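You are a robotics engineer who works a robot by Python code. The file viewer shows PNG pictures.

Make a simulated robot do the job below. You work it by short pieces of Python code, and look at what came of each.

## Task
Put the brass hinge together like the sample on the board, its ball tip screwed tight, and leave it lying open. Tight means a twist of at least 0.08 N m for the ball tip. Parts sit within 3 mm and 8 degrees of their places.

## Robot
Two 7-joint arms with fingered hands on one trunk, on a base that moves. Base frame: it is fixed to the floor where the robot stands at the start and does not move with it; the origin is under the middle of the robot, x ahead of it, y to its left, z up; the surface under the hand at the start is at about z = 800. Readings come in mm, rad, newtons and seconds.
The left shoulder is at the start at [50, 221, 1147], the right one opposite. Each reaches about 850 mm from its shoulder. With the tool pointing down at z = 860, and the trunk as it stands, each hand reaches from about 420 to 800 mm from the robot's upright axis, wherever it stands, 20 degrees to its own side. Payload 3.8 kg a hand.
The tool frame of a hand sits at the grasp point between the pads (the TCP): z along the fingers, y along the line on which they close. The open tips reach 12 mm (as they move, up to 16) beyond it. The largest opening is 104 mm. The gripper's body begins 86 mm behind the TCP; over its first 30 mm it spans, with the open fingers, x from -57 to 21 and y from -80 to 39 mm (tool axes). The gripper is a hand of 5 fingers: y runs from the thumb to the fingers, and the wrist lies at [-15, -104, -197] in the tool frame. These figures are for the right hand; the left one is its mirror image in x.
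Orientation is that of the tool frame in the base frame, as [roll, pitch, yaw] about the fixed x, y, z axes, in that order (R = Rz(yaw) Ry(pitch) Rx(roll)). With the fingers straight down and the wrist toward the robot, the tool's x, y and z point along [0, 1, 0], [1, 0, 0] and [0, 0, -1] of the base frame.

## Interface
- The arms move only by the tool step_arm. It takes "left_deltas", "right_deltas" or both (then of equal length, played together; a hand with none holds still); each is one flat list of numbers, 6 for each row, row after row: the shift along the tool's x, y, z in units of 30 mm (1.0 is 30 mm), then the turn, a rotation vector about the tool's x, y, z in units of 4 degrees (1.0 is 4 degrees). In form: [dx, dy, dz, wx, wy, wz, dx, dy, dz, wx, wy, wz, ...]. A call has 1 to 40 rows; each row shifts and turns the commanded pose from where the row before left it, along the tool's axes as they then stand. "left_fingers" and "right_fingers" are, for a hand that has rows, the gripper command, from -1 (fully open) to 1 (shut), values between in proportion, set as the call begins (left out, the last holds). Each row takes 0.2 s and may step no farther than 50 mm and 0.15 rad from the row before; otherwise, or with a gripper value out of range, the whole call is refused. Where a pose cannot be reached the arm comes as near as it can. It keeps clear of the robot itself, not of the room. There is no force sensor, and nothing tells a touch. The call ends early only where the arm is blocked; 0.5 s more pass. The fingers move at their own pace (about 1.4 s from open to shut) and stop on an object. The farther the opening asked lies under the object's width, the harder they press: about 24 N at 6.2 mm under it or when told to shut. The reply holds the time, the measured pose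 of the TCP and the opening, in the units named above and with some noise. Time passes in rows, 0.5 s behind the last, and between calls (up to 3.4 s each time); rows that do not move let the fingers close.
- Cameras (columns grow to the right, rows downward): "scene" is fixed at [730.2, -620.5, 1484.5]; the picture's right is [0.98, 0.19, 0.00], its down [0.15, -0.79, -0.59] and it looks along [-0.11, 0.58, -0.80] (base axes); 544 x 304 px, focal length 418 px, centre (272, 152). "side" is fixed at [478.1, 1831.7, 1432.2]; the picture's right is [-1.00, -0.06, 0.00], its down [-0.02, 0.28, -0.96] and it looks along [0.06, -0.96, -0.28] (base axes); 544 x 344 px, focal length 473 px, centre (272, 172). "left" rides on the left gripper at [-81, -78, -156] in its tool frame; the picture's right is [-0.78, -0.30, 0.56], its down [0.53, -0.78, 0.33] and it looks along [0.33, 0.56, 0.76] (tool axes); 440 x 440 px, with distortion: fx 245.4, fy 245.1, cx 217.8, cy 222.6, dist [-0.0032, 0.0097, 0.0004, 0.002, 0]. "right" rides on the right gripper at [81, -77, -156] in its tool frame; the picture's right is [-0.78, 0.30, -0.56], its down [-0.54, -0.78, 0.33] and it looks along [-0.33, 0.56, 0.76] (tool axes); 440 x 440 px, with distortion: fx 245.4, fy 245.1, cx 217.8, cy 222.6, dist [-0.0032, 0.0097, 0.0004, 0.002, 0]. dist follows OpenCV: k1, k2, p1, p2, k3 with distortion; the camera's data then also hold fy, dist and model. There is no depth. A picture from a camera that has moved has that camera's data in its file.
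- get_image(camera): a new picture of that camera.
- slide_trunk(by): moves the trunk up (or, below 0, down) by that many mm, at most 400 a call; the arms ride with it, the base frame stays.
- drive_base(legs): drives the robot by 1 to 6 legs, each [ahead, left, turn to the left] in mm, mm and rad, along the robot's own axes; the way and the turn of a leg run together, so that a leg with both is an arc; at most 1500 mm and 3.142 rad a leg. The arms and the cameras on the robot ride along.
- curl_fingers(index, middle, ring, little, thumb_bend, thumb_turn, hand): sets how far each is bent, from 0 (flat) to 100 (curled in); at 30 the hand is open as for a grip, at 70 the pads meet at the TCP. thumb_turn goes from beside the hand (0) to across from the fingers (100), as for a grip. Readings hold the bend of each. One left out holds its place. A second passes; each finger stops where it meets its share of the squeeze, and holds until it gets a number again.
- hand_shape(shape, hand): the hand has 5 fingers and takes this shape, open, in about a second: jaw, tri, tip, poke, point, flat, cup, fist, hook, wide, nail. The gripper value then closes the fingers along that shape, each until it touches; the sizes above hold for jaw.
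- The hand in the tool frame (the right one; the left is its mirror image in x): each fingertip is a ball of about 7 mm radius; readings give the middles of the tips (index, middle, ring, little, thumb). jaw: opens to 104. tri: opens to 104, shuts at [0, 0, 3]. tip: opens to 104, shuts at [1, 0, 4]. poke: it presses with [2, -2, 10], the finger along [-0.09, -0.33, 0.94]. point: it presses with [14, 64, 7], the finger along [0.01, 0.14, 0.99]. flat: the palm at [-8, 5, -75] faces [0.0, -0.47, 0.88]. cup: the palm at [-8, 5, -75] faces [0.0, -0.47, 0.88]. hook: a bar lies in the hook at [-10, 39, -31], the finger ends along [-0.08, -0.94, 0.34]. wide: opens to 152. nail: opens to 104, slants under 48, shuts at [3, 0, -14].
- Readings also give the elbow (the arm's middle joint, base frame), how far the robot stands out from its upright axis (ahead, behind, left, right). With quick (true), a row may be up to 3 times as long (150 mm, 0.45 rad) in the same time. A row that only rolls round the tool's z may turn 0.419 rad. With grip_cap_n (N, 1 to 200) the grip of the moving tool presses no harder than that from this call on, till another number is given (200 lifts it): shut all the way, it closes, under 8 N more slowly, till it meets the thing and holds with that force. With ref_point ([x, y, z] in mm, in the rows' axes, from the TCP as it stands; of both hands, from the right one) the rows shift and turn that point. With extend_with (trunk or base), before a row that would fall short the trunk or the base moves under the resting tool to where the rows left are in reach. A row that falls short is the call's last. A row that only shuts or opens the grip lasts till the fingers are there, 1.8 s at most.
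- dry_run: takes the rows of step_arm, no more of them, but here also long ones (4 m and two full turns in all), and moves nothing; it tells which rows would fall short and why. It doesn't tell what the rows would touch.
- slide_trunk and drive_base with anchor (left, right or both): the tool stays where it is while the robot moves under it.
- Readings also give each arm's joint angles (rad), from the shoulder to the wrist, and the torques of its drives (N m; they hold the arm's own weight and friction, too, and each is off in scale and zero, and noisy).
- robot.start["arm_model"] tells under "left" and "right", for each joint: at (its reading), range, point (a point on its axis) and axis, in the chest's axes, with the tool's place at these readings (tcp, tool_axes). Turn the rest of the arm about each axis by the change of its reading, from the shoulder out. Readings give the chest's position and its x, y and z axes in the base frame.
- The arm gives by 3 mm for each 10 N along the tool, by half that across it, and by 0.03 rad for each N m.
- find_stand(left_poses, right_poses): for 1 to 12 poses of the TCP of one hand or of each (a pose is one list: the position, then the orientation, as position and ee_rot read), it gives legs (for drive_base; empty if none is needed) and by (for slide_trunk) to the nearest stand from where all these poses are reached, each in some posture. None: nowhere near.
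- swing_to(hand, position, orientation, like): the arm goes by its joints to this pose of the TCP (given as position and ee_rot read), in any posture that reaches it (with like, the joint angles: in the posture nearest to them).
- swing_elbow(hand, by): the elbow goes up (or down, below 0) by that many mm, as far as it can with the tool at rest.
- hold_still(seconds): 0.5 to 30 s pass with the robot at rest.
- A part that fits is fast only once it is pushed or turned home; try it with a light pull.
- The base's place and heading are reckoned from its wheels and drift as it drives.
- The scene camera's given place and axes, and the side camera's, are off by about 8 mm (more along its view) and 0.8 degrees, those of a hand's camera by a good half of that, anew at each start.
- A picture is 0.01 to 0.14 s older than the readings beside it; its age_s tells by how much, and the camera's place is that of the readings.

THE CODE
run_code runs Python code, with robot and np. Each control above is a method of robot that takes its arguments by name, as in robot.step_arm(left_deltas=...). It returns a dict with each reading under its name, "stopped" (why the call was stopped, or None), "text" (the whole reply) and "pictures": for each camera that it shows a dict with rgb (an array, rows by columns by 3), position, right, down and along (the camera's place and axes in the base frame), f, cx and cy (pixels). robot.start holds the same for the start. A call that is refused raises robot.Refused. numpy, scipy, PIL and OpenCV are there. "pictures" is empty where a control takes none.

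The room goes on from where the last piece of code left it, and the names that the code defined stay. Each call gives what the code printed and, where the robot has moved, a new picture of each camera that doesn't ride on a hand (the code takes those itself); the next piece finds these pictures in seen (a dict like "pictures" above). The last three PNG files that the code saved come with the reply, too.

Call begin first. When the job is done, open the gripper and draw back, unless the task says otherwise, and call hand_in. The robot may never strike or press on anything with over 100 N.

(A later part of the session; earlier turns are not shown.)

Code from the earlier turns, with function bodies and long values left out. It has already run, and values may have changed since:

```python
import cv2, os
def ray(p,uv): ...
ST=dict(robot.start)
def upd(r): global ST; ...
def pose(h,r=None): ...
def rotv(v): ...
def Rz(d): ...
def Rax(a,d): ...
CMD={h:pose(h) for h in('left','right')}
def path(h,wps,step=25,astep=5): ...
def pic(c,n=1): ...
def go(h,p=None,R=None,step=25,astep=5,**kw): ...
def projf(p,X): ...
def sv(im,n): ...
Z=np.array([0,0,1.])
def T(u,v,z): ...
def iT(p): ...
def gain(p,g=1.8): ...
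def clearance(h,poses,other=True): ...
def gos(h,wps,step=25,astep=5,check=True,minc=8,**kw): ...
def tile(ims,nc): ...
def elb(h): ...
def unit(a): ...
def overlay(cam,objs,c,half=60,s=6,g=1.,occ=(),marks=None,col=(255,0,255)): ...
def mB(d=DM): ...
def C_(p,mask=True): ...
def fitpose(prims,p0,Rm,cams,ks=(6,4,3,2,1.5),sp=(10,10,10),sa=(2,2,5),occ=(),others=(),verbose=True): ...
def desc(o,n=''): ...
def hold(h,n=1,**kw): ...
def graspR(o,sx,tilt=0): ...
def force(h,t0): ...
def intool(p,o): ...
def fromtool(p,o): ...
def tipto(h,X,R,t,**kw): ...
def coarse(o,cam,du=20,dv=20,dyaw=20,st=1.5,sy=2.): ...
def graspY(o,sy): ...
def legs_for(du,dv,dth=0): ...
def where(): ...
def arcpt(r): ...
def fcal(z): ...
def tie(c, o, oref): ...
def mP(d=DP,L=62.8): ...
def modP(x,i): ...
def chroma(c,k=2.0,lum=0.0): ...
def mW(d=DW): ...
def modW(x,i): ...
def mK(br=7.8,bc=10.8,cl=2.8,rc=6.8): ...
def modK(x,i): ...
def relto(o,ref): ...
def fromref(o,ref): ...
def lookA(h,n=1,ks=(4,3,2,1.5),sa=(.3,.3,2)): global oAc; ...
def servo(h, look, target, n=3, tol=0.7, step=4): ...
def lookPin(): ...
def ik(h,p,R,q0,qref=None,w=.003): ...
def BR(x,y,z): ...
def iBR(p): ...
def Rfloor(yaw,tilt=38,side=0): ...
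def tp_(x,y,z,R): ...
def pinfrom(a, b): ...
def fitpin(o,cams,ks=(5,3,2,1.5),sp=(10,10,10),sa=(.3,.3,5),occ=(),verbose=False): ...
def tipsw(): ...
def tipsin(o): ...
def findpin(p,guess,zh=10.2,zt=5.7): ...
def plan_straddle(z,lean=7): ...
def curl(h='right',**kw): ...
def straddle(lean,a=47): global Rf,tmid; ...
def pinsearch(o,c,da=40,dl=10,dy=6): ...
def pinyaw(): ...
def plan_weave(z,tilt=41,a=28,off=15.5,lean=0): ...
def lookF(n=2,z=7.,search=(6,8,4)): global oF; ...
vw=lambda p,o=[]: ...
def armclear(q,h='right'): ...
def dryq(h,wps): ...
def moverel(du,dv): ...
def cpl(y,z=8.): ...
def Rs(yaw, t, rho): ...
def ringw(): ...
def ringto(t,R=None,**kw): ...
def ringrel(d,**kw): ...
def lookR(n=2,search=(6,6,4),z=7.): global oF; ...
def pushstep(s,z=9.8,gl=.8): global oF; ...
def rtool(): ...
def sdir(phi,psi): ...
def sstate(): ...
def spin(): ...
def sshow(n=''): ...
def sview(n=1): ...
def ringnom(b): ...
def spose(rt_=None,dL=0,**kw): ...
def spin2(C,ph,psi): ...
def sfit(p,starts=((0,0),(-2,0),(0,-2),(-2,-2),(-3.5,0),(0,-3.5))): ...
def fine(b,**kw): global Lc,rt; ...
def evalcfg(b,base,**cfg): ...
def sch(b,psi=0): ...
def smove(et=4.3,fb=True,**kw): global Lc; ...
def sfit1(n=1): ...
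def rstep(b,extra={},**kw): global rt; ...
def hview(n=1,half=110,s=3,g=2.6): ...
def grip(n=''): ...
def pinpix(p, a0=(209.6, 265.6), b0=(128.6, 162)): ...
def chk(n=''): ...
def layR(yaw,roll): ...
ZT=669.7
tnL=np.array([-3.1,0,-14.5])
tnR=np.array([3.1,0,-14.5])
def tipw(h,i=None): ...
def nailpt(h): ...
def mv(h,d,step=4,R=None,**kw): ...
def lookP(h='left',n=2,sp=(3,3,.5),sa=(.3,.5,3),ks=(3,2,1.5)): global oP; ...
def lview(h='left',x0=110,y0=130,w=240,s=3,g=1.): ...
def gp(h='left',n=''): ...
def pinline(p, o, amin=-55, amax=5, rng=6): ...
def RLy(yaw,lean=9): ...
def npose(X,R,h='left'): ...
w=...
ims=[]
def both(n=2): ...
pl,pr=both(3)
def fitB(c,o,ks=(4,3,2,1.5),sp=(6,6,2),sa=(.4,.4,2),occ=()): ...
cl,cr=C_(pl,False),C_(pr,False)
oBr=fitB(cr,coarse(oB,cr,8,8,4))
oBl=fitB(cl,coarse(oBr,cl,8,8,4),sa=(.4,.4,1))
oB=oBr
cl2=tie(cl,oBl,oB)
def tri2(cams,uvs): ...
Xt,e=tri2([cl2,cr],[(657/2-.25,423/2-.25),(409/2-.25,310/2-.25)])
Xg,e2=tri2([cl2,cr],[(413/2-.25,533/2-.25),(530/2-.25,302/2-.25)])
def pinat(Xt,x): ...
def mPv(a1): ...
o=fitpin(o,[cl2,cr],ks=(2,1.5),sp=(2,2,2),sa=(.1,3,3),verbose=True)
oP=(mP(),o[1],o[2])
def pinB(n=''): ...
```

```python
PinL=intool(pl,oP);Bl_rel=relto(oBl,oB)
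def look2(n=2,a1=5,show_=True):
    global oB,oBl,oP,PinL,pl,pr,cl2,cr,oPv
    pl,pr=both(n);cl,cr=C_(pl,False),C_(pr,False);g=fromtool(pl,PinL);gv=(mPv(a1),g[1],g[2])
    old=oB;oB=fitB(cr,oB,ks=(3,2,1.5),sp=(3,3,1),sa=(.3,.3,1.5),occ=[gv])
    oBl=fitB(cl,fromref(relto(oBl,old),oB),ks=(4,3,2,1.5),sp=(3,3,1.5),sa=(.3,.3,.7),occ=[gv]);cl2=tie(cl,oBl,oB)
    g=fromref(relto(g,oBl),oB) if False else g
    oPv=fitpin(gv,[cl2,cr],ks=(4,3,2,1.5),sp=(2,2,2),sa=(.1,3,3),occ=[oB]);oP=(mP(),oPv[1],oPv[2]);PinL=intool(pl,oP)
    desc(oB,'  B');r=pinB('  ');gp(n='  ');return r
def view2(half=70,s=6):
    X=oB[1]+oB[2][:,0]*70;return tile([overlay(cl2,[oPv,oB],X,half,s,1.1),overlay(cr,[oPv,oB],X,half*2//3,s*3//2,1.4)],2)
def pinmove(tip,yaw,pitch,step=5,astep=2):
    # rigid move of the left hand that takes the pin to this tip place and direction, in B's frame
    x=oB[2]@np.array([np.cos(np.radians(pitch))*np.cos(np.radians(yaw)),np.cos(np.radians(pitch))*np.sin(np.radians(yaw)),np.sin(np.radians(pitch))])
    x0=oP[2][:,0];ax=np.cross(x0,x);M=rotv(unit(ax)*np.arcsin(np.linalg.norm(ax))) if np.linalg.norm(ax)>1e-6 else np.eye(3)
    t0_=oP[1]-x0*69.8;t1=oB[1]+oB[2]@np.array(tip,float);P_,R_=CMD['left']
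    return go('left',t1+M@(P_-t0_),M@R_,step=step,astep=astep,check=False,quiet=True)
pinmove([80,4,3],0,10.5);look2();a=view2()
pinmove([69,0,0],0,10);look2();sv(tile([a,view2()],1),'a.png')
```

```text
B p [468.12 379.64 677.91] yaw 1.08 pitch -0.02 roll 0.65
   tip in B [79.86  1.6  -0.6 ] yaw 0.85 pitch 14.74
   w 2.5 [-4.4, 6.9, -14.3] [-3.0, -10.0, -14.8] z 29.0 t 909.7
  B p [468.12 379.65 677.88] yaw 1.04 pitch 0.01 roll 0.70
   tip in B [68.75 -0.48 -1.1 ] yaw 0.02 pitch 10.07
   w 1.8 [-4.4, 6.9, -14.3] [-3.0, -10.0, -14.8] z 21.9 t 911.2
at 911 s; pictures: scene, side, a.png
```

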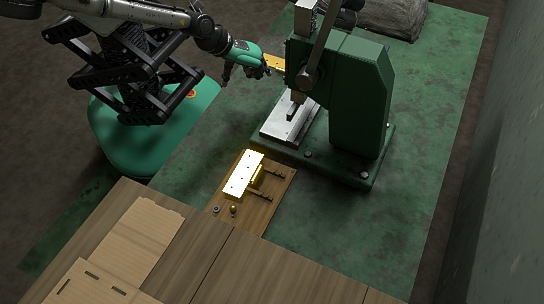

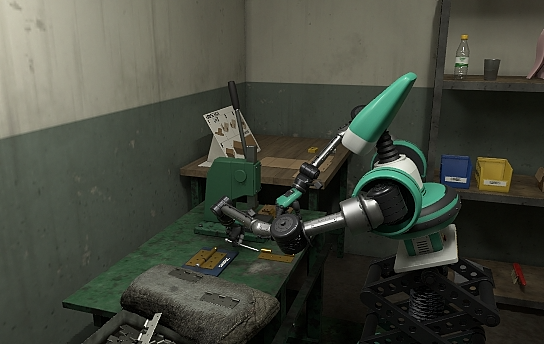

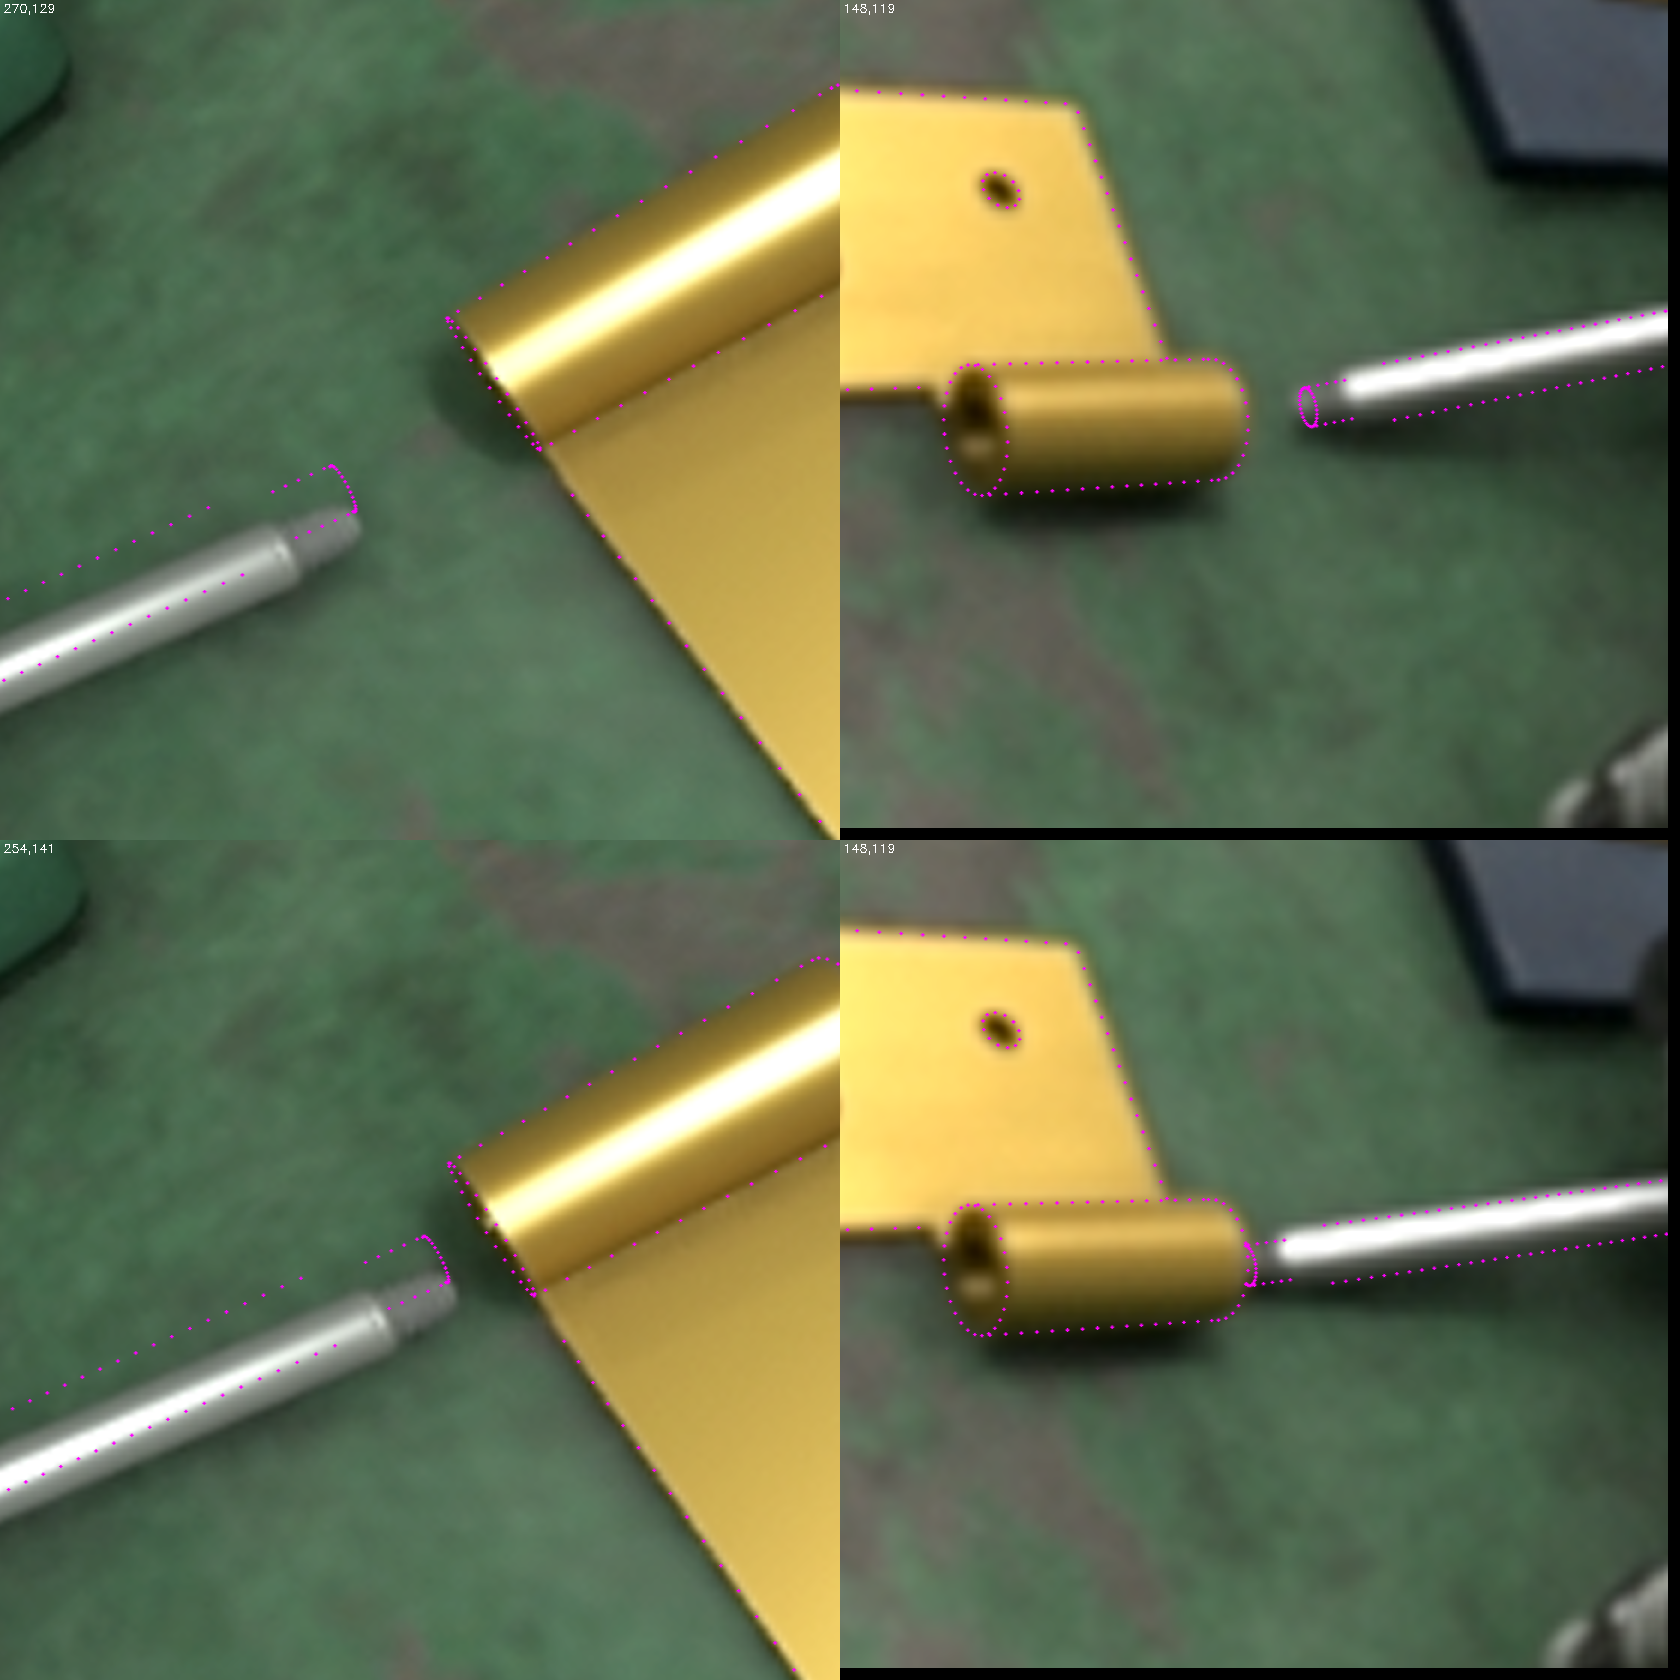

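```python
def greyf(c,k=6.):
    g=c['rgb'].astype(np.float32)+4;m=g.mean(2);f=np.clip(1-k*(np.abs(g[...,1]-(g[...,0]+g[...,2])/2)+.5*np.abs(g[...,0]-g[...,2]))/m,0,1)
    return cv2.GaussianBlur(f,(0,0),.6)
def bandsearch(c,o,a0=-60,a1=-5,rng=8,feat=None,r=3.98):
    # shifts (mm, across the view) of the shaft at its two ends that put most 'steel' inside and least outside
    f=greyf(c) if feat is None else feat;aa=np.linspace(a0,a1,30);X=o[1]+aa[:,None]*o[2][:,0];n_=unit(np.cross(o[2][:,0],X-c['position']));fr=((aa-a0)/(a1-a0))[:,None];best=(-9,)
    ks=np.array([-.85,-.6,.6,.85,-1.5,-1.2,1.2,1.5])*r
    for s0 in np.arange(-rng,rng+.01,.25):
        for s1 in np.arange(-4,4.01,.5):
            Y=X+n_*(s0*(1-fr)+s1*fr);uv=projf(c,np.concatenate([Y+n_*k for k in ks])).astype(np.float32)
            s=cv2.remap(f,uv[None,:,0],uv[None,:,1],cv2.INTER_LINEAR)[0].reshape(8,-1).mean(1);sc=s[:4].mean()-s[4:].mean()
            if sc>best[0]: best=(sc,s0,s1,Y[0],Y[-1])
    return best
def pin2(o,cams,a0=-60,a1=-5):
    bs=[bandsearch(c,o,a0,a1) for c in cams];print('   bands',[np.round(b[:3],2).tolist() for b in bs])
    pts=[]
    for k,a in((3,a0),(4,a1)):
        X0=o[1]+a*o[2][:,0];A=[o[2][:,0]];b=[o[2][:,0]@X0]
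        for c,bb in zip(cams,bs):
            n_=unit(np.cross(bb[3]-c['position'],bb[4]-c['position']));A.append(n_);b.append(n_@c['position'])
        pts.append(np.linalg.solve(np.array(A),np.array(b)))
    x=unit(pts[1]-pts[0]);return pinat(pts[0]-x*(a0+69.8),x)
o=pin2(oP,[cl2,cr]);o=pin2(o,[cl2,cr]);oP=o;oPv=(mPv(5),o[1],o[2]);pinB()
sv(tile([view2(),tile([cv2.resize((greyf(c)[y:y+140,x:x+140]*255).astype(np.uint8),None,fx=6,fy=6)[...,None].repeat(3,2) for c,x,y in((cl2,254,141),(cr,148,100))],2)],1),'a.png')
```

```text
bands [[0.44, 3.75, 3.0], [0.43, 0.75, 1.0]]
   bands [[0.44, -0.25, 0.0], [0.43, 0.0, 0.0]]
 tip in B [69.34  1.86 -4.46] yaw -0.12 pitch 10.99
at 911 s; pictures: a.png
```

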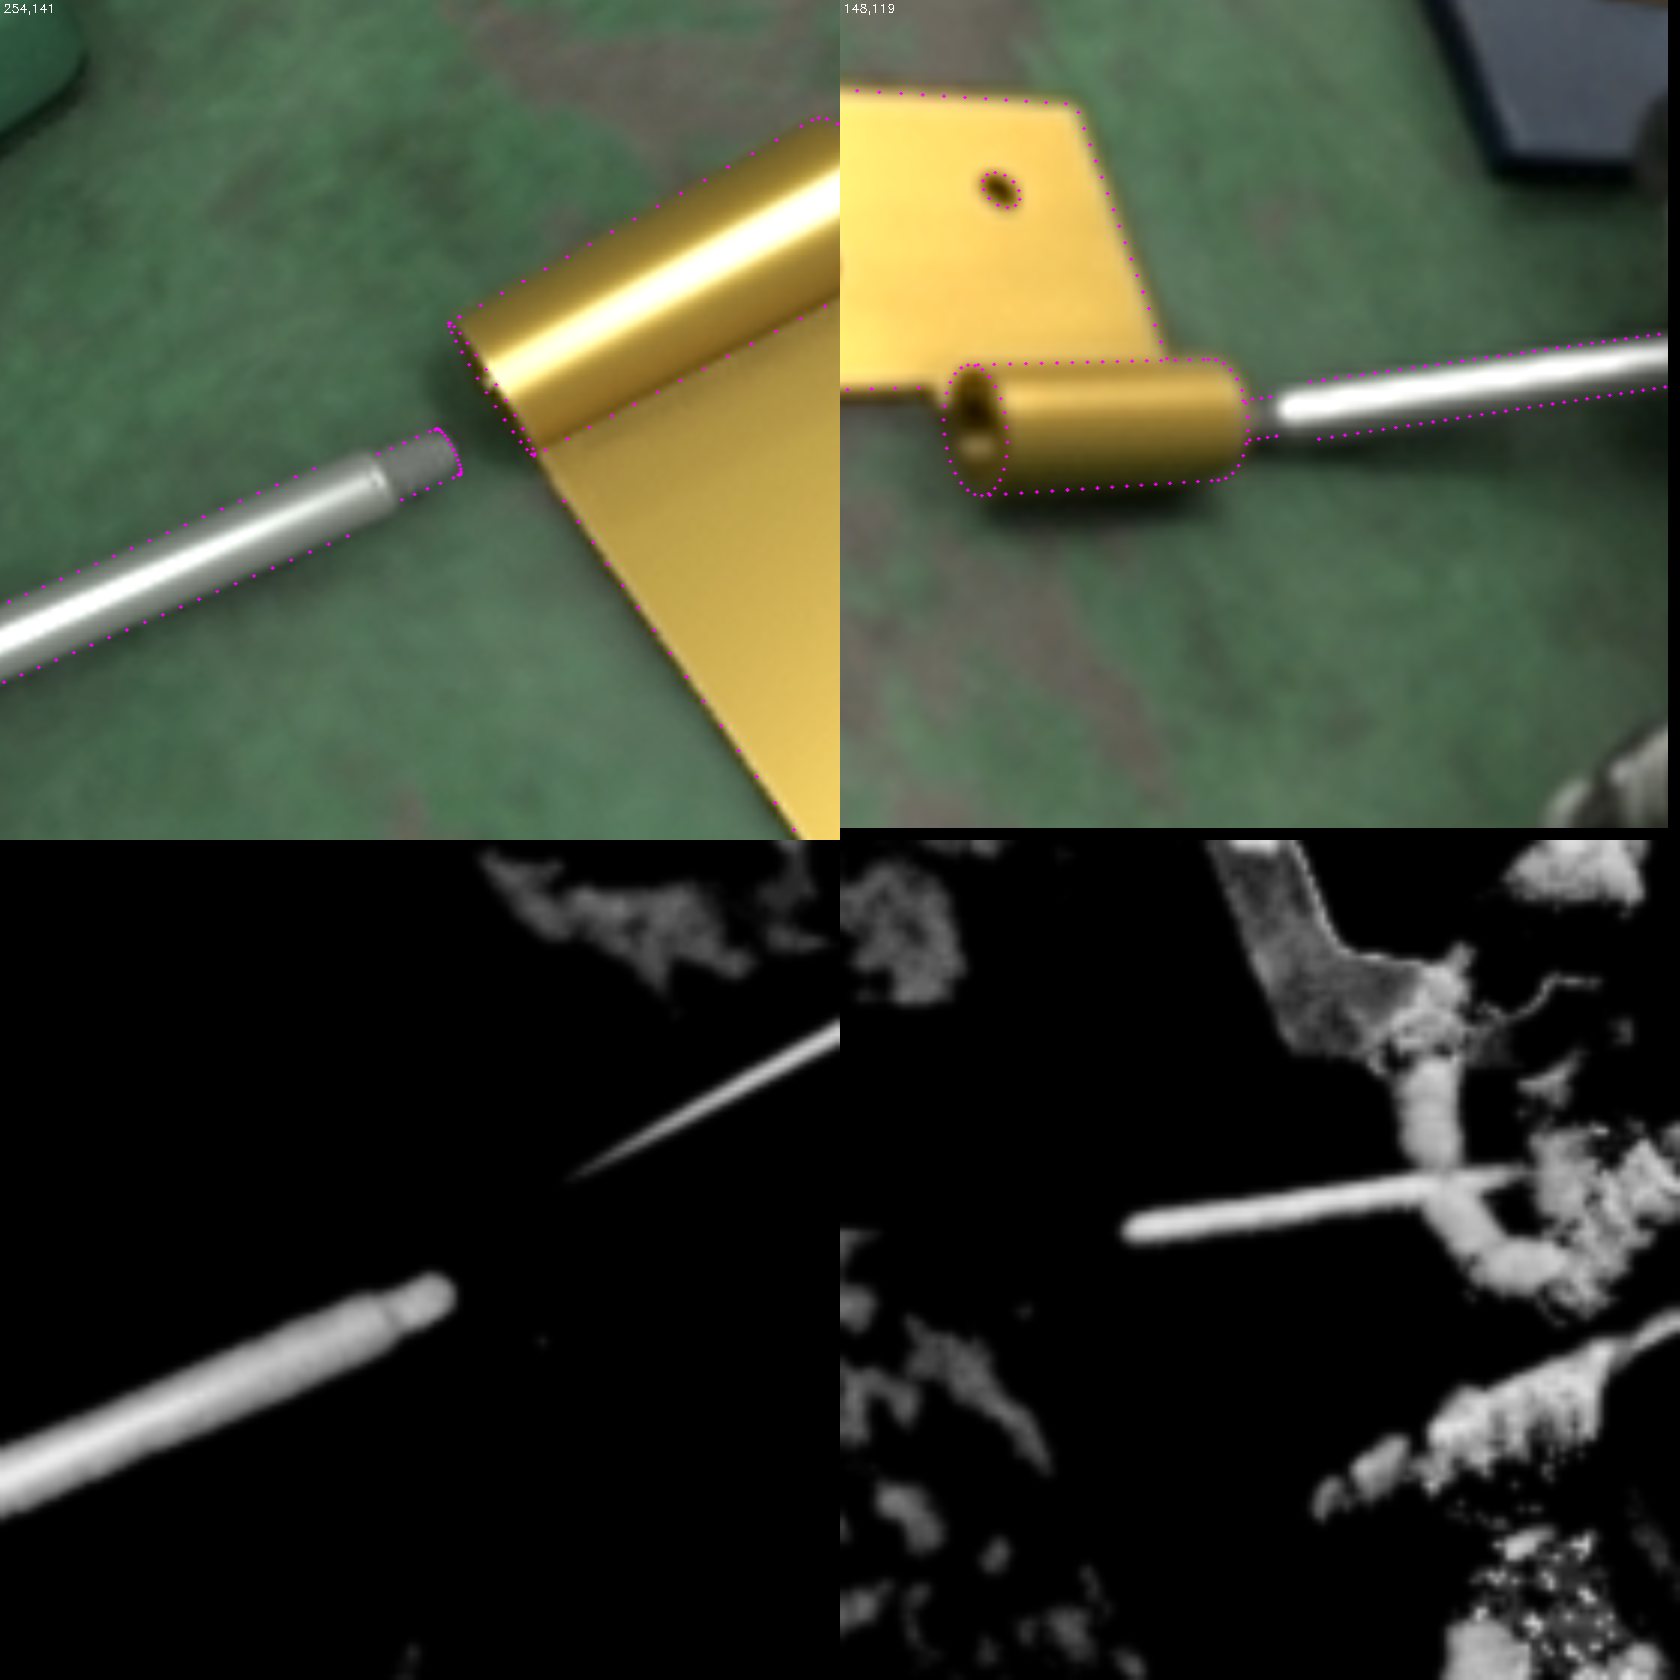

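```python
def tipend(c,o):
    f=greyf(c);aa=np.arange(-80,-62,.25);X=o[1]+aa[:,None]*o[2][:,0];uv=projf(c,X).astype(np.float32);s=cv2.remap(f,uv[None,:,0],uv[None,:,1],cv2.INTER_LINEAR)[0]
    th=.5*np.median(s[-14:]);j=len(s)-1
    while j>0 and s[j]>th: j-=1
    return aa[j]+69.8
def look2(n=2,guess=None,a0=-60,a1=-12,end=True):
    global oB,oBl,oP,PinL,pl,pr,cl2,cr,oPv
    pl,pr=both(n);cl,cr=C_(pl,False),C_(pr,False);g=guess or fromtool(pl,PinL);gv=(mPv(5),g[1],g[2])
    old=oB;oB=fitB(cr,oB,ks=(3,2,1.5),sp=(3,3,1),sa=(.3,.3,1.5),occ=[gv])
    oBl=fitB(cl,fromref(relto(oBl,old),oB),ks=(4,3,2,1.5),sp=(3,3,1.5),sa=(.3,.3,.7),occ=[gv]);cl2=tie(cl,oBl,oB)
    o=pin2(pin2(g,[cl2,cr],a0,a1),[cl2,cr],a0,a1)
    if end: d=tipend(cl2,o);o=(o[0],o[1]+o[2][:,0]*(d-.3),o[2])
    oP=o;oPv=(mPv(-10),o[1],o[2]);PinL=intool(pl,oP)
    desc(oB,'  B');r=pinB('  ');gp(n='  ');print('   nail in pin',((nailpt('left')-oP[1])@oP[2]).round(1));return r
def touchdown(h,F=7,n=8,dz=1.5):
    t0=np.array(ST[h+'_joint torques'])
    for k in range(n):
        mv(h,-Z*dz,step=2);f=force(h,t0)[2];e=(pose(h)[0]-CMD[h][0])[2]
        if f>F or e>4.2: break
    print('   down: z %.1f err %.1f F %.1f'%(nailpt(h)[2]-ZT,e,f))
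RI=graspR(oB,1)@Rax([0,1,0],5)
N=nailpt('left');go('left',*npose(N*[1,1,0]+oB[2][:,0]*3-oB[2][:,1]*1.0+Z*(ZT+8),RI),step=4,astep=2,check=False,quiet=True);gp()
mv('left',-Z*(nailpt('left')[2]-ZT-6));gp()
hold('left',2,fingers=.6,grip_cap_n=200,quiet=True);gp()
mv('left',Z*3)
g=pinat(oB[1]+oB[2]@[70,1.5,-4.2],oB[2]@[1,0,.03]);look2(guess=g);sv(view2(),'a.png')
```

```text
w 1.9 [-4.4, 6.9, -14.3] [-3.0, -10.0, -14.8] z 7.5 t 912.5
 w 2.0 [-4.4, 6.9, -14.3] [-2.1, -10.5, -15.1] z 7.2 t 912.8
 w 25.2 [-1.4, 18.1, -13.1] [-2.7, -21.5, -15.0] z 6.7 t 914.5
   bands [[0.48, -1.0, -1.0], [0.42, -0.5, 0.0]]
   bands [[0.48, -0.25, 0.0], [0.42, -0.25, 0.0]]
  B p [468.08 379.67 677.82] yaw 1.02 pitch 0.03 roll 0.74
   tip in B [69.53  0.26 -3.73] yaw 0.71 pitch 2.31
   w 20.7 [-2.9, 17.8, -12.9] [-2.4, -18.4, -15.0] z 8.6 t 915.9
   nail in pin [18.8 -2.   0.5]
at 916 s; pictures: scene, side, a.png
```

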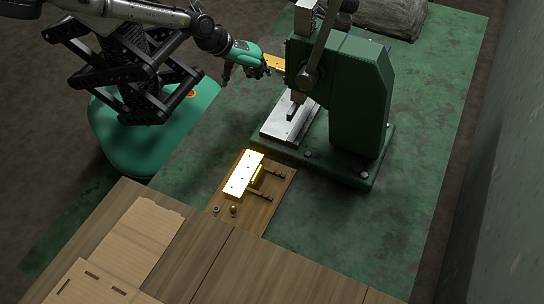

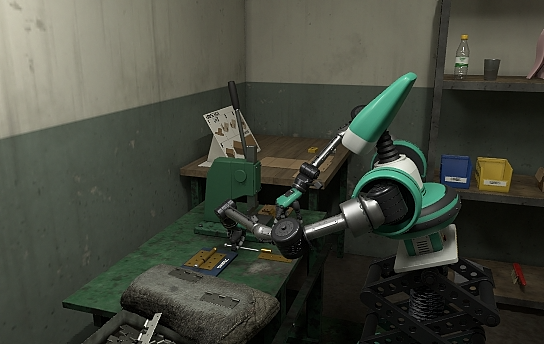

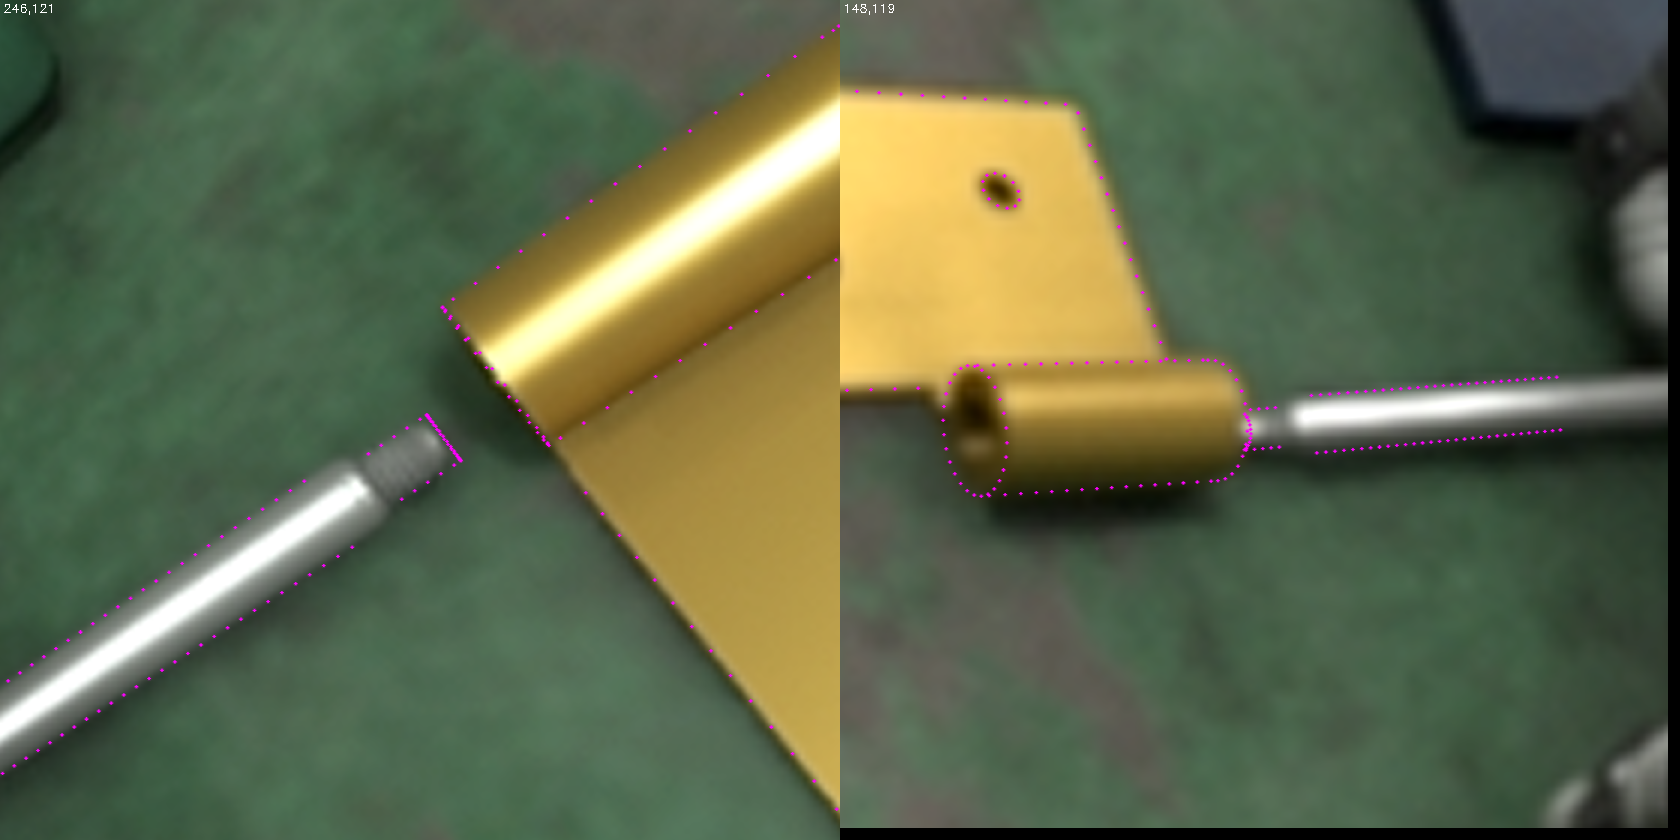

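```python
def oPl(): return fromref(relto(oP,oB),oBl)
o=oPl();print(((nailpt('left')-o[1])@o[2]).round(1))
e=(o[1]+o[2][:,0]*3-nailpt('left'))*[1,1,0];mv('left',e,step=5);g=oP;look2(guess=g,a1=-15)
o=oPl();e=(o[1]+o[2][:,0]*3-nailpt('left'))*[1,1,0];print(iT(e))
mv('left',e*.7-Z*1.5);touchdown('left',F=7);g=oP
hold('left',1,fingers=1,grip_cap_n=7,quiet=True);upd(robot.hold_still(seconds=1));gp()
look2(guess=g,a1=-15);sv(view2(),'a.png')
```

```text
[17.6 -2.   2.1]
   bands [[0.47, 0.25, 0.0], [0.41, 0.25, 0.0]]
   bands [[0.47, 0.0, 0.0], [0.41, 0.25, 0.0]]
  B p [468.08 379.81 677.73] yaw 1.01 pitch 0.07 roll 0.77
   tip in B [69.51  0.66 -3.37] yaw 0.17 pitch 1.95
   w 20.7 [-2.9, 17.8, -12.9] [-2.4, -18.4, -15.0] z 8.8 t 917.4
   nail in pin [3.9 0.1 1.4]
[0.85  0.895 0.   ]
   down: z 4.6 err 2.6 F 7.6
 w 7.1 [-3.8, 8.7, -15.2] [-3.0, -10.5, -15.4] z 4.5 t 921.8
   bands [[0.48, 0.75, 0.0], [0.41, 0.75, 0.0]]
   bands [[0.47, 0.0, 0.0], [0.41, 0.0, 0.0]]
  B p [468.13 379.75 677.74] yaw 1.01 pitch 0.09 roll 0.79
   tip in B [68.95  1.76 -3.46] yaw -0.92 pitch 1.96
   w 7.1 [-3.8, 8.7, -15.2] [-3.1, -10.3, -15.9] z 4.6 t 922.3
   nail in pin [ 5.3 -1.9 -2.8]
at 922 s; pictures: scene, side, a.png
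```

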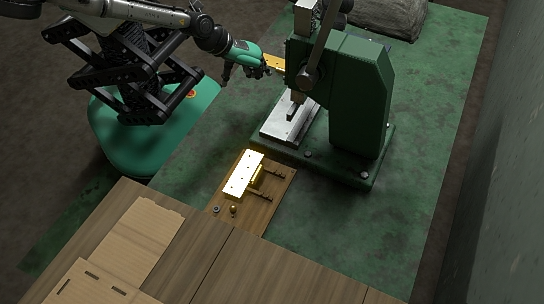

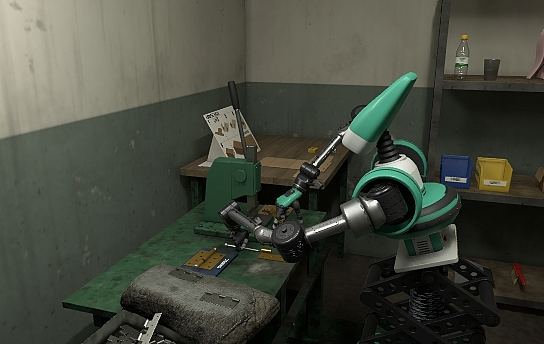

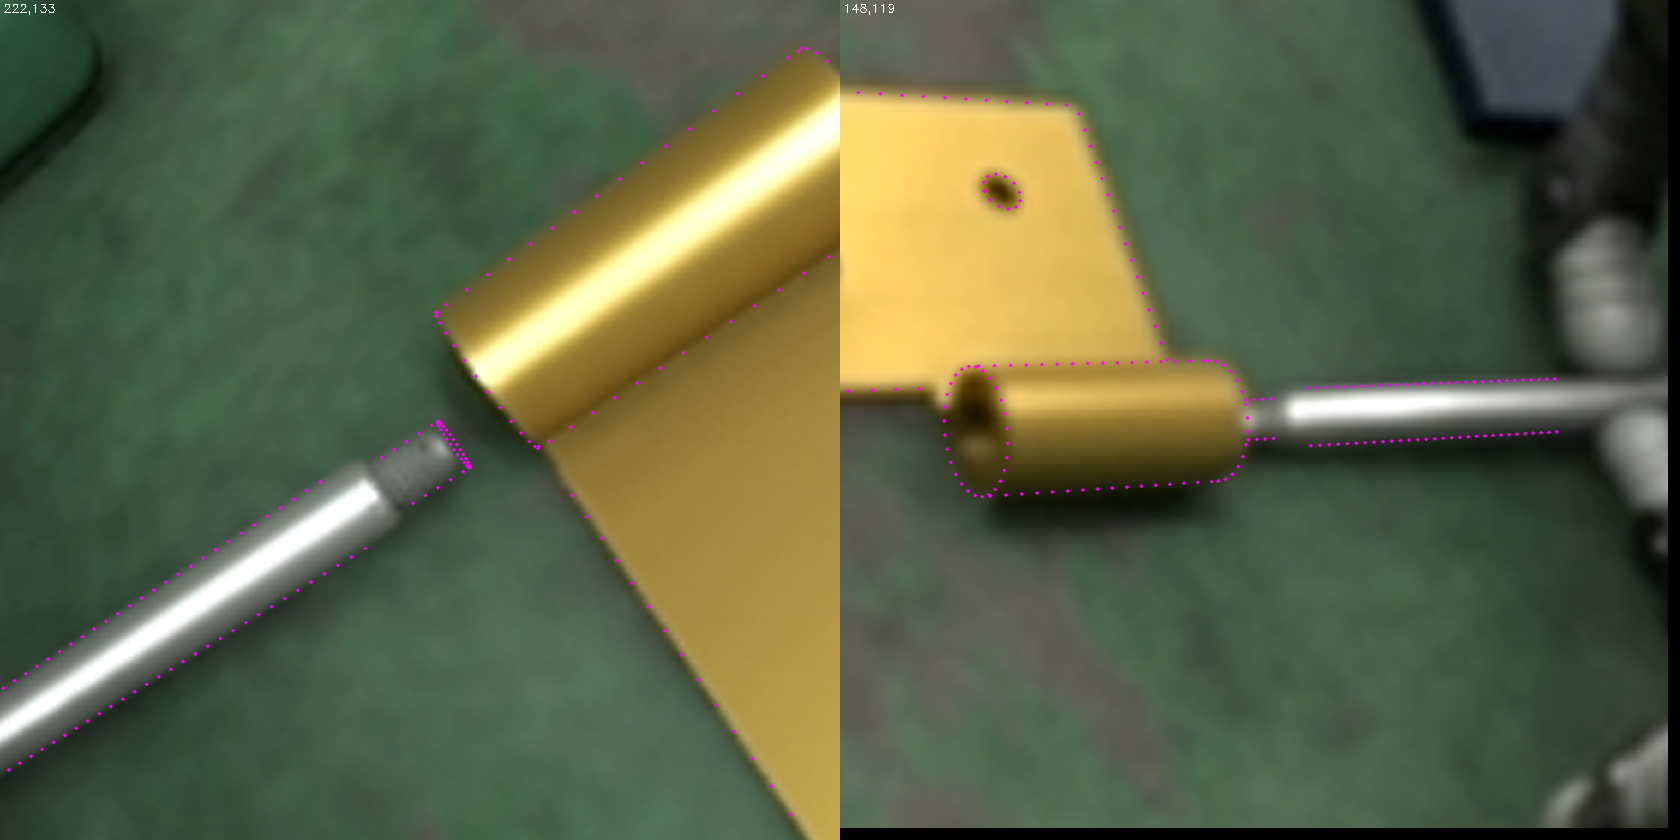

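```python
mv('left',Z*4.2,step=2);t,x=look2(a1=-15)
for k in range(4):
    dz=(.6-t[2]);dy=-t[1]
    if abs(dz)<.6 and abs(dy)<.5: break
    mv('left',Z*np.clip(dz*.42,-1.5,1.5)+oB[2][:,1]*dy*.5,step=2);t,x=look2(a1=-15)
sv(view2(),'a.png')
```

```text
bands [[0.48, 1.5, 0.5], [0.41, 0.5, -0.5]]
   bands [[0.48, 0.0, 0.0], [0.4, 0.0, 0.0]]
  B p [468.18 379.81 677.65] yaw 1.00 pitch 0.10 roll 0.80
   tip in B [69.92  5.18 -3.72] yaw -2.40 pitch 1.94
   w 6.1 [-3.8, 8.7, -15.2] [-3.1, -10.3, -15.9] z 5.3 t 923.8
   nail in pin [ 5.1 -1.4 -1.8]
   bands [[0.47, 0.5, 0.5], [0.42, -0.5, -0.5]]
   bands [[0.48, 0.0, 0.0], [0.42, 0.0, 0.0]]
  B p [468.23 379.88 677.51] yaw 0.99 pitch 0.12 roll 0.83
   tip in B [70.02  3.27 -3.23] yaw -2.39 pitch 1.93
   w 4.6 [-3.8, 7.5, -13.9] [-2.0, -10.4, -16.1] z 6.7 t 925.0
   nail in pin [ 5.4 -1.4 -0.7]
   bands [[0.47, -1.0, 0.0], [0.38, 2.0, 0.5]]
   bands [[0.47, 0.0, 0.0], [0.38, 0.0, 0.0]]
  B p [468.25 379.85 677.55] yaw 0.99 pitch 0.13 roll 0.84
   tip in B [70.56  2.47  1.9 ] yaw -2.73 pitch -1.29
   w 4.6 [-3.8, 7.5, -13.9] [-2.0, -10.4, -16.1] z 8.3 t 926.5
   nail in pin [ 4.5 -1.6 -0.1]
   bands [[0.48, 1.75, 1.0], [0.41, -0.75, 0.0]]
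   bands [[0.48, -0.25, 0.0], [0.41, 0.0, 0.0]]
  B p [468.23 379.9  677.53] yaw 1.00 pitch 0.15 roll 0.85
   tip in B [70.53  0.7  -0.48] yaw -2.56 pitch 0.34
   w 4.6 [-3.8, 7.5, -13.9] [-2.0, -10.4, -16.1] z 8.5 t 927.3
   nail in pin [ 4.  -2.2  0.4]
   bands [[0.48, -2.0, -2.0], [0.4, 0.25, -0.5]]
   bands [[0.47, 0.0, 0.0], [0.41, 0.25, -0.5]]
  B p [468.21 379.9  677.56] yaw 0.98 pitch 0.16 roll 0.86
   tip in B [70.67  1.07  2.1 ] yaw -3.62 pitch -1.62
   w 4.6 [-3.8, 7.5, -13.9] [-2.0, -10.4, -16.1] z 8.3 t 928.6
   nail in pin [ 3.3 -0.1  0. ]
at 929 s; pictures: scene, side, a.png
```

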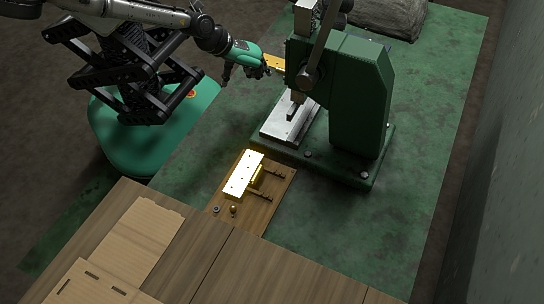

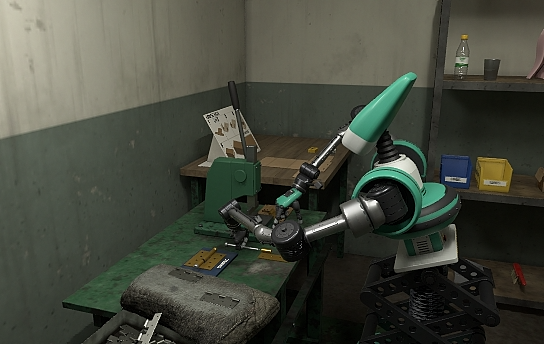

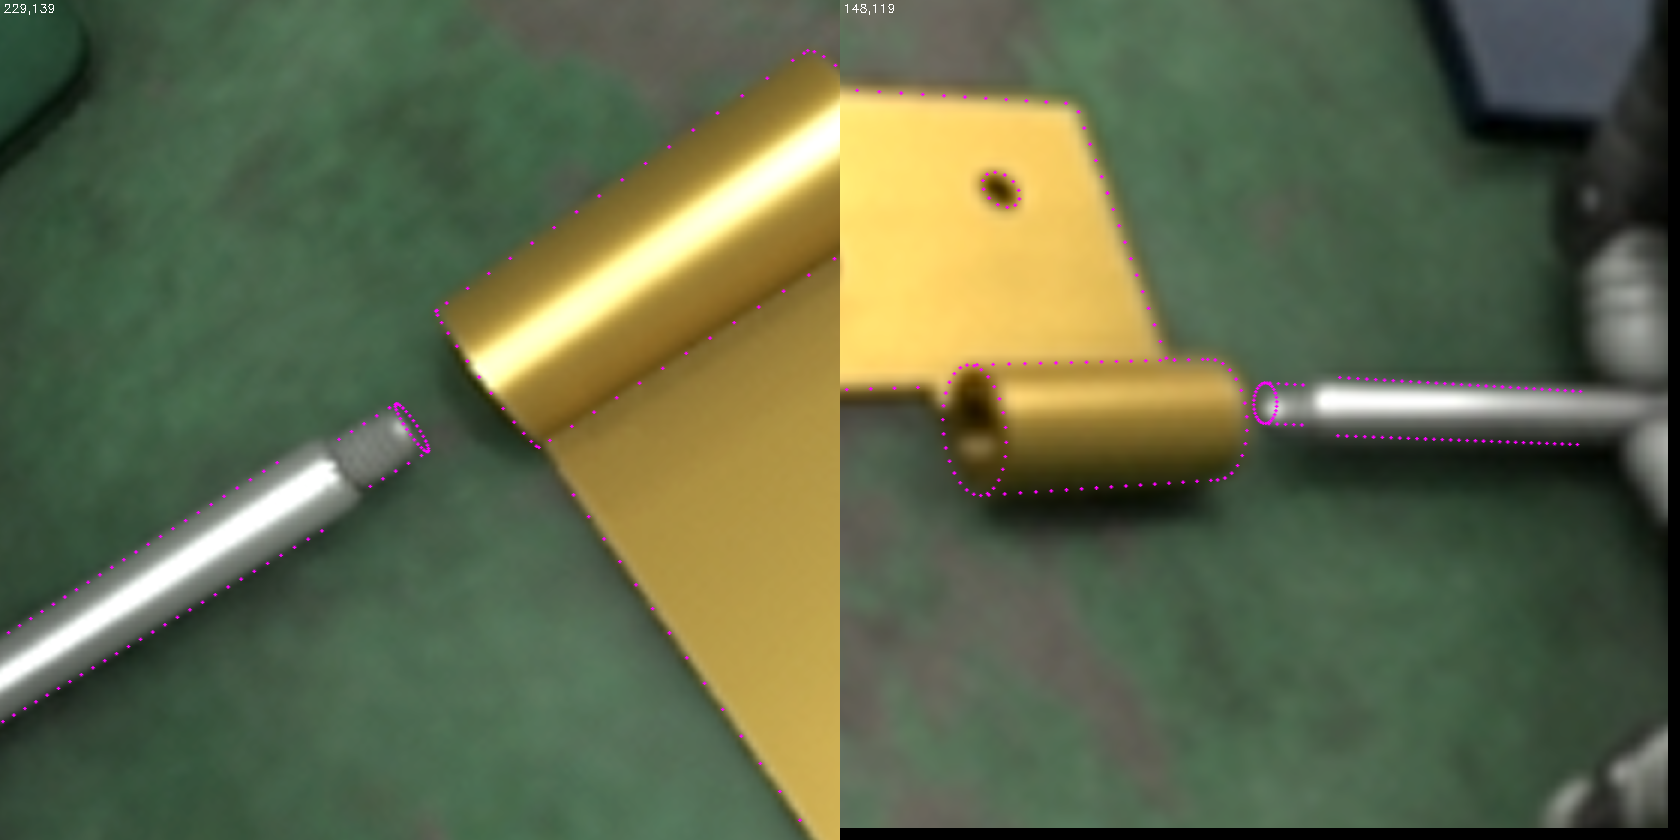

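```python
def pinyawmove(dx,dy,dyaw,dz=0,step=2):
    t0_=oP[1]-oP[2][:,0]*69.8;M=Rz(dyaw);P_,R_=CMD['left']
    go('left',t0_+M@(P_-t0_)+oB[2]@[dx,dy,0]*[1,1,0]+Z*dz,M@R_,step=step,astep=1,check=False,quiet=True)
def ang(x): return np.degrees(np.arctan2(x[1],x[0]))
pinyawmove(-3,-t[1]*.7,-ang(x),-.3);t,x=look2(a1=-15)
for k in range(3):
    dz=(.7-t[2]);dy=-t[1]
    if abs(dz)<.8 and abs(dy)<.7 and t[0]<66.5: break
    pinyawmove(np.clip(65-t[0],-2,2),dy*.6,-ang(x)*.7,np.clip(dz*.3,-1,1));t,x=look2(a1=-15)
sv(view2(),'a.png')
```

```text
bands [[0.47, 0.25, 0.0], [0.4, 0.75, 2.0]]
   bands [[0.46, 0.0, 0.0], [0.4, 0.0, 0.0]]
  B p [468.14 379.91 677.52] yaw 0.96 pitch 0.16 roll 0.85
   tip in B [67.28  0.47  0.79] yaw 0.40 pitch 0.25
   w 4.6 [-3.8, 7.5, -13.9] [-2.0, -10.4, -16.1] z 6.6 t 930.1
   nail in pin [ 3.  -1.5 -2.7]
   bands [[0.45, -1.5, 0.5], [0.43, -4.0, -1.5]]
   bands [[0.47, 0.0, 0.0], [0.43, 0.0, 0.0]]
  B p [468.18 380.   677.54] yaw 0.94 pitch 0.18 roll 0.86
   tip in B [64.97 -4.71 -1.  ] yaw 3.66 pitch 0.74
   w 4.0 [-3.2, 6.6, -14.0] [-2.6, -11.5, -16.1] z 7.5 t 931.5
   nail in pin [ 4.5 -1.9 -0.7]
   bands [[0.47, 0.0, -0.5], [0.41, 3.0, 1.0]]
   bands [[0.46, 0.0, 0.0], [0.41, 0.0, 0.0]]
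  B p [468.16 379.8  677.55] yaw 0.93 pitch 0.19 roll 0.86
   tip in B [65.22  1.36  2.87] yaw -0.75 pitch -1.16
   w 3.9 [-3.2, 6.6, -14.0] [-2.8, -10.8, -14.8] z 8.1 t 933.0
   nail in pin [ 3.4 -1.5 -1.6]
   bands [[0.47, 1.0, 0.5], [0.41, -0.75, -1.5]]
   bands [[0.48, 0.0, 0.0], [0.41, -0.25, 0.5]]
  B p [468.17 379.8  677.58] yaw 0.95 pitch 0.19 roll 0.85
   tip in B [64.93  0.74  0.46] yaw -0.46 pitch -0.04
   w 3.9 [-3.2, 6.6, -14.0] [-2.8, -10.8, -14.8] z 8.5 t 934.0
   nail in pin [ 4.2 -1.1 -0.3]
at 934 s; pictures: scene, side, a.png
```

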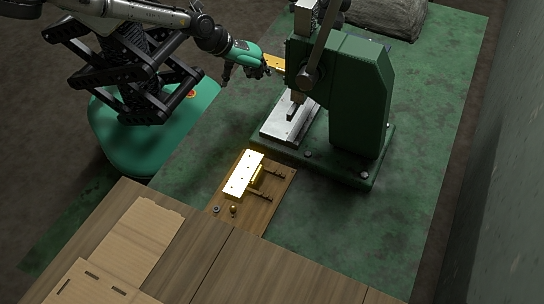

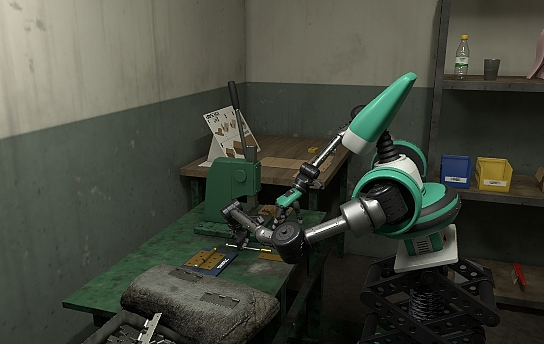

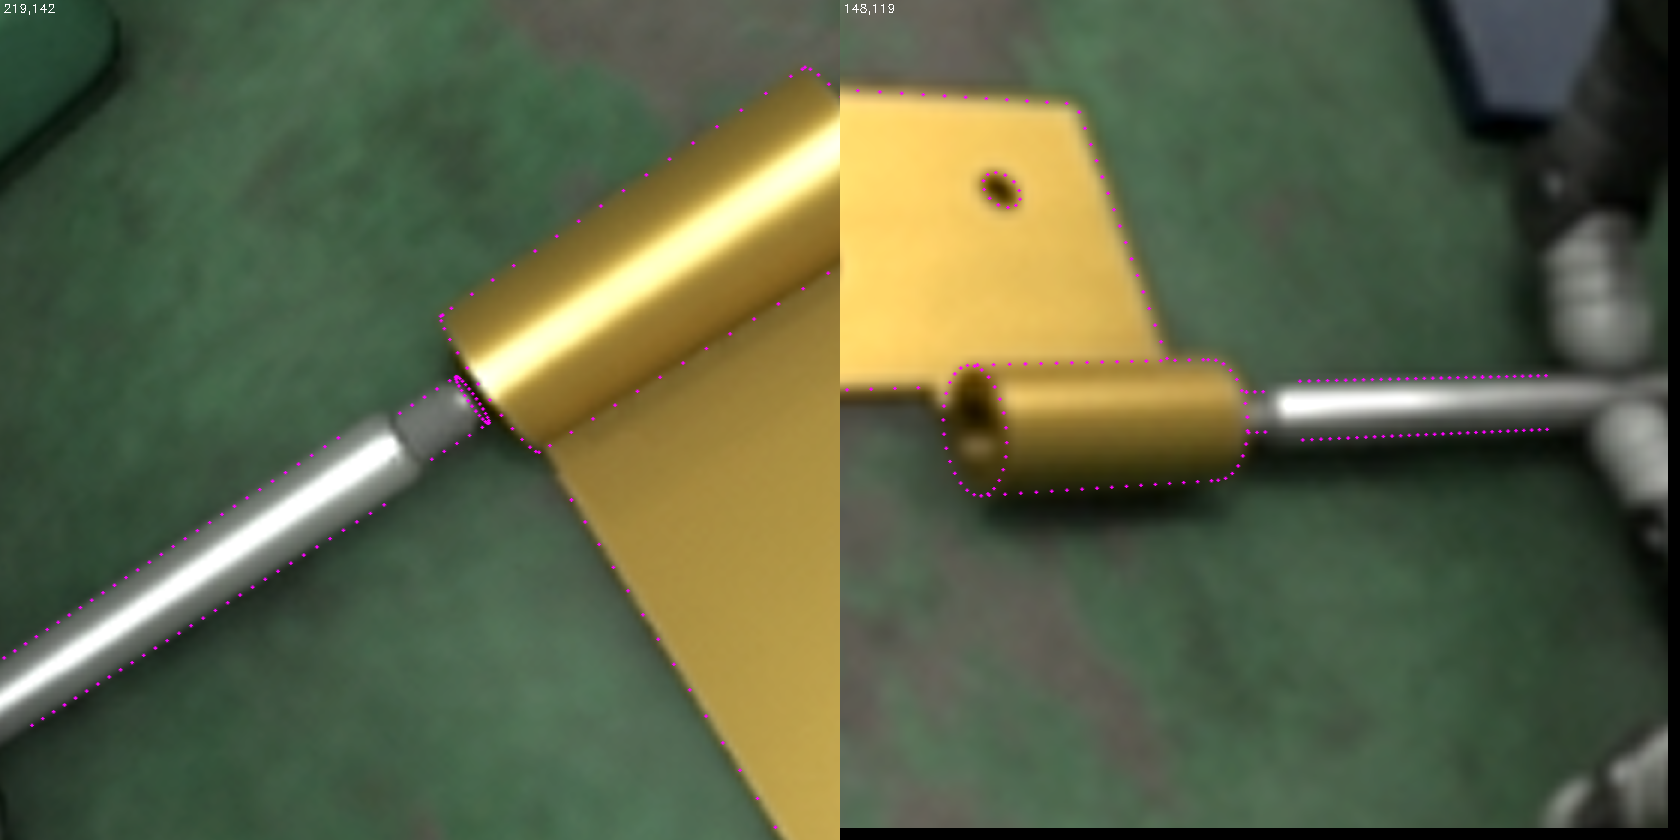

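```python
def adv(d,step=2): mv('left',-unit(oB[2][:,0]*[1,1,0])*d,step=step)
adv(7,3.5);t,x=look2(a0=-55,a1=-15,end=False);sv(view2(),'a.png')
```

```text
bands [[0.48, 0.75, 0.5], [0.41, 1.25, 1.0]]
   bands [[0.47, 0.0, 0.0], [0.41, 0.0, 0.0]]
  B p [468.16 379.76 677.58] yaw 0.96 pitch 0.18 roll 0.85
   tip in B [57.86  1.46 -0.2 ] yaw -0.89 pitch -0.03
   w 3.9 [-3.2, 6.6, -14.0] [-2.8, -10.8, -14.8] z 7.3 t 935.2
   nail in pin [ 4.2 -1.8 -0.8]
at 935 s; pictures: scene, side, a.png
```

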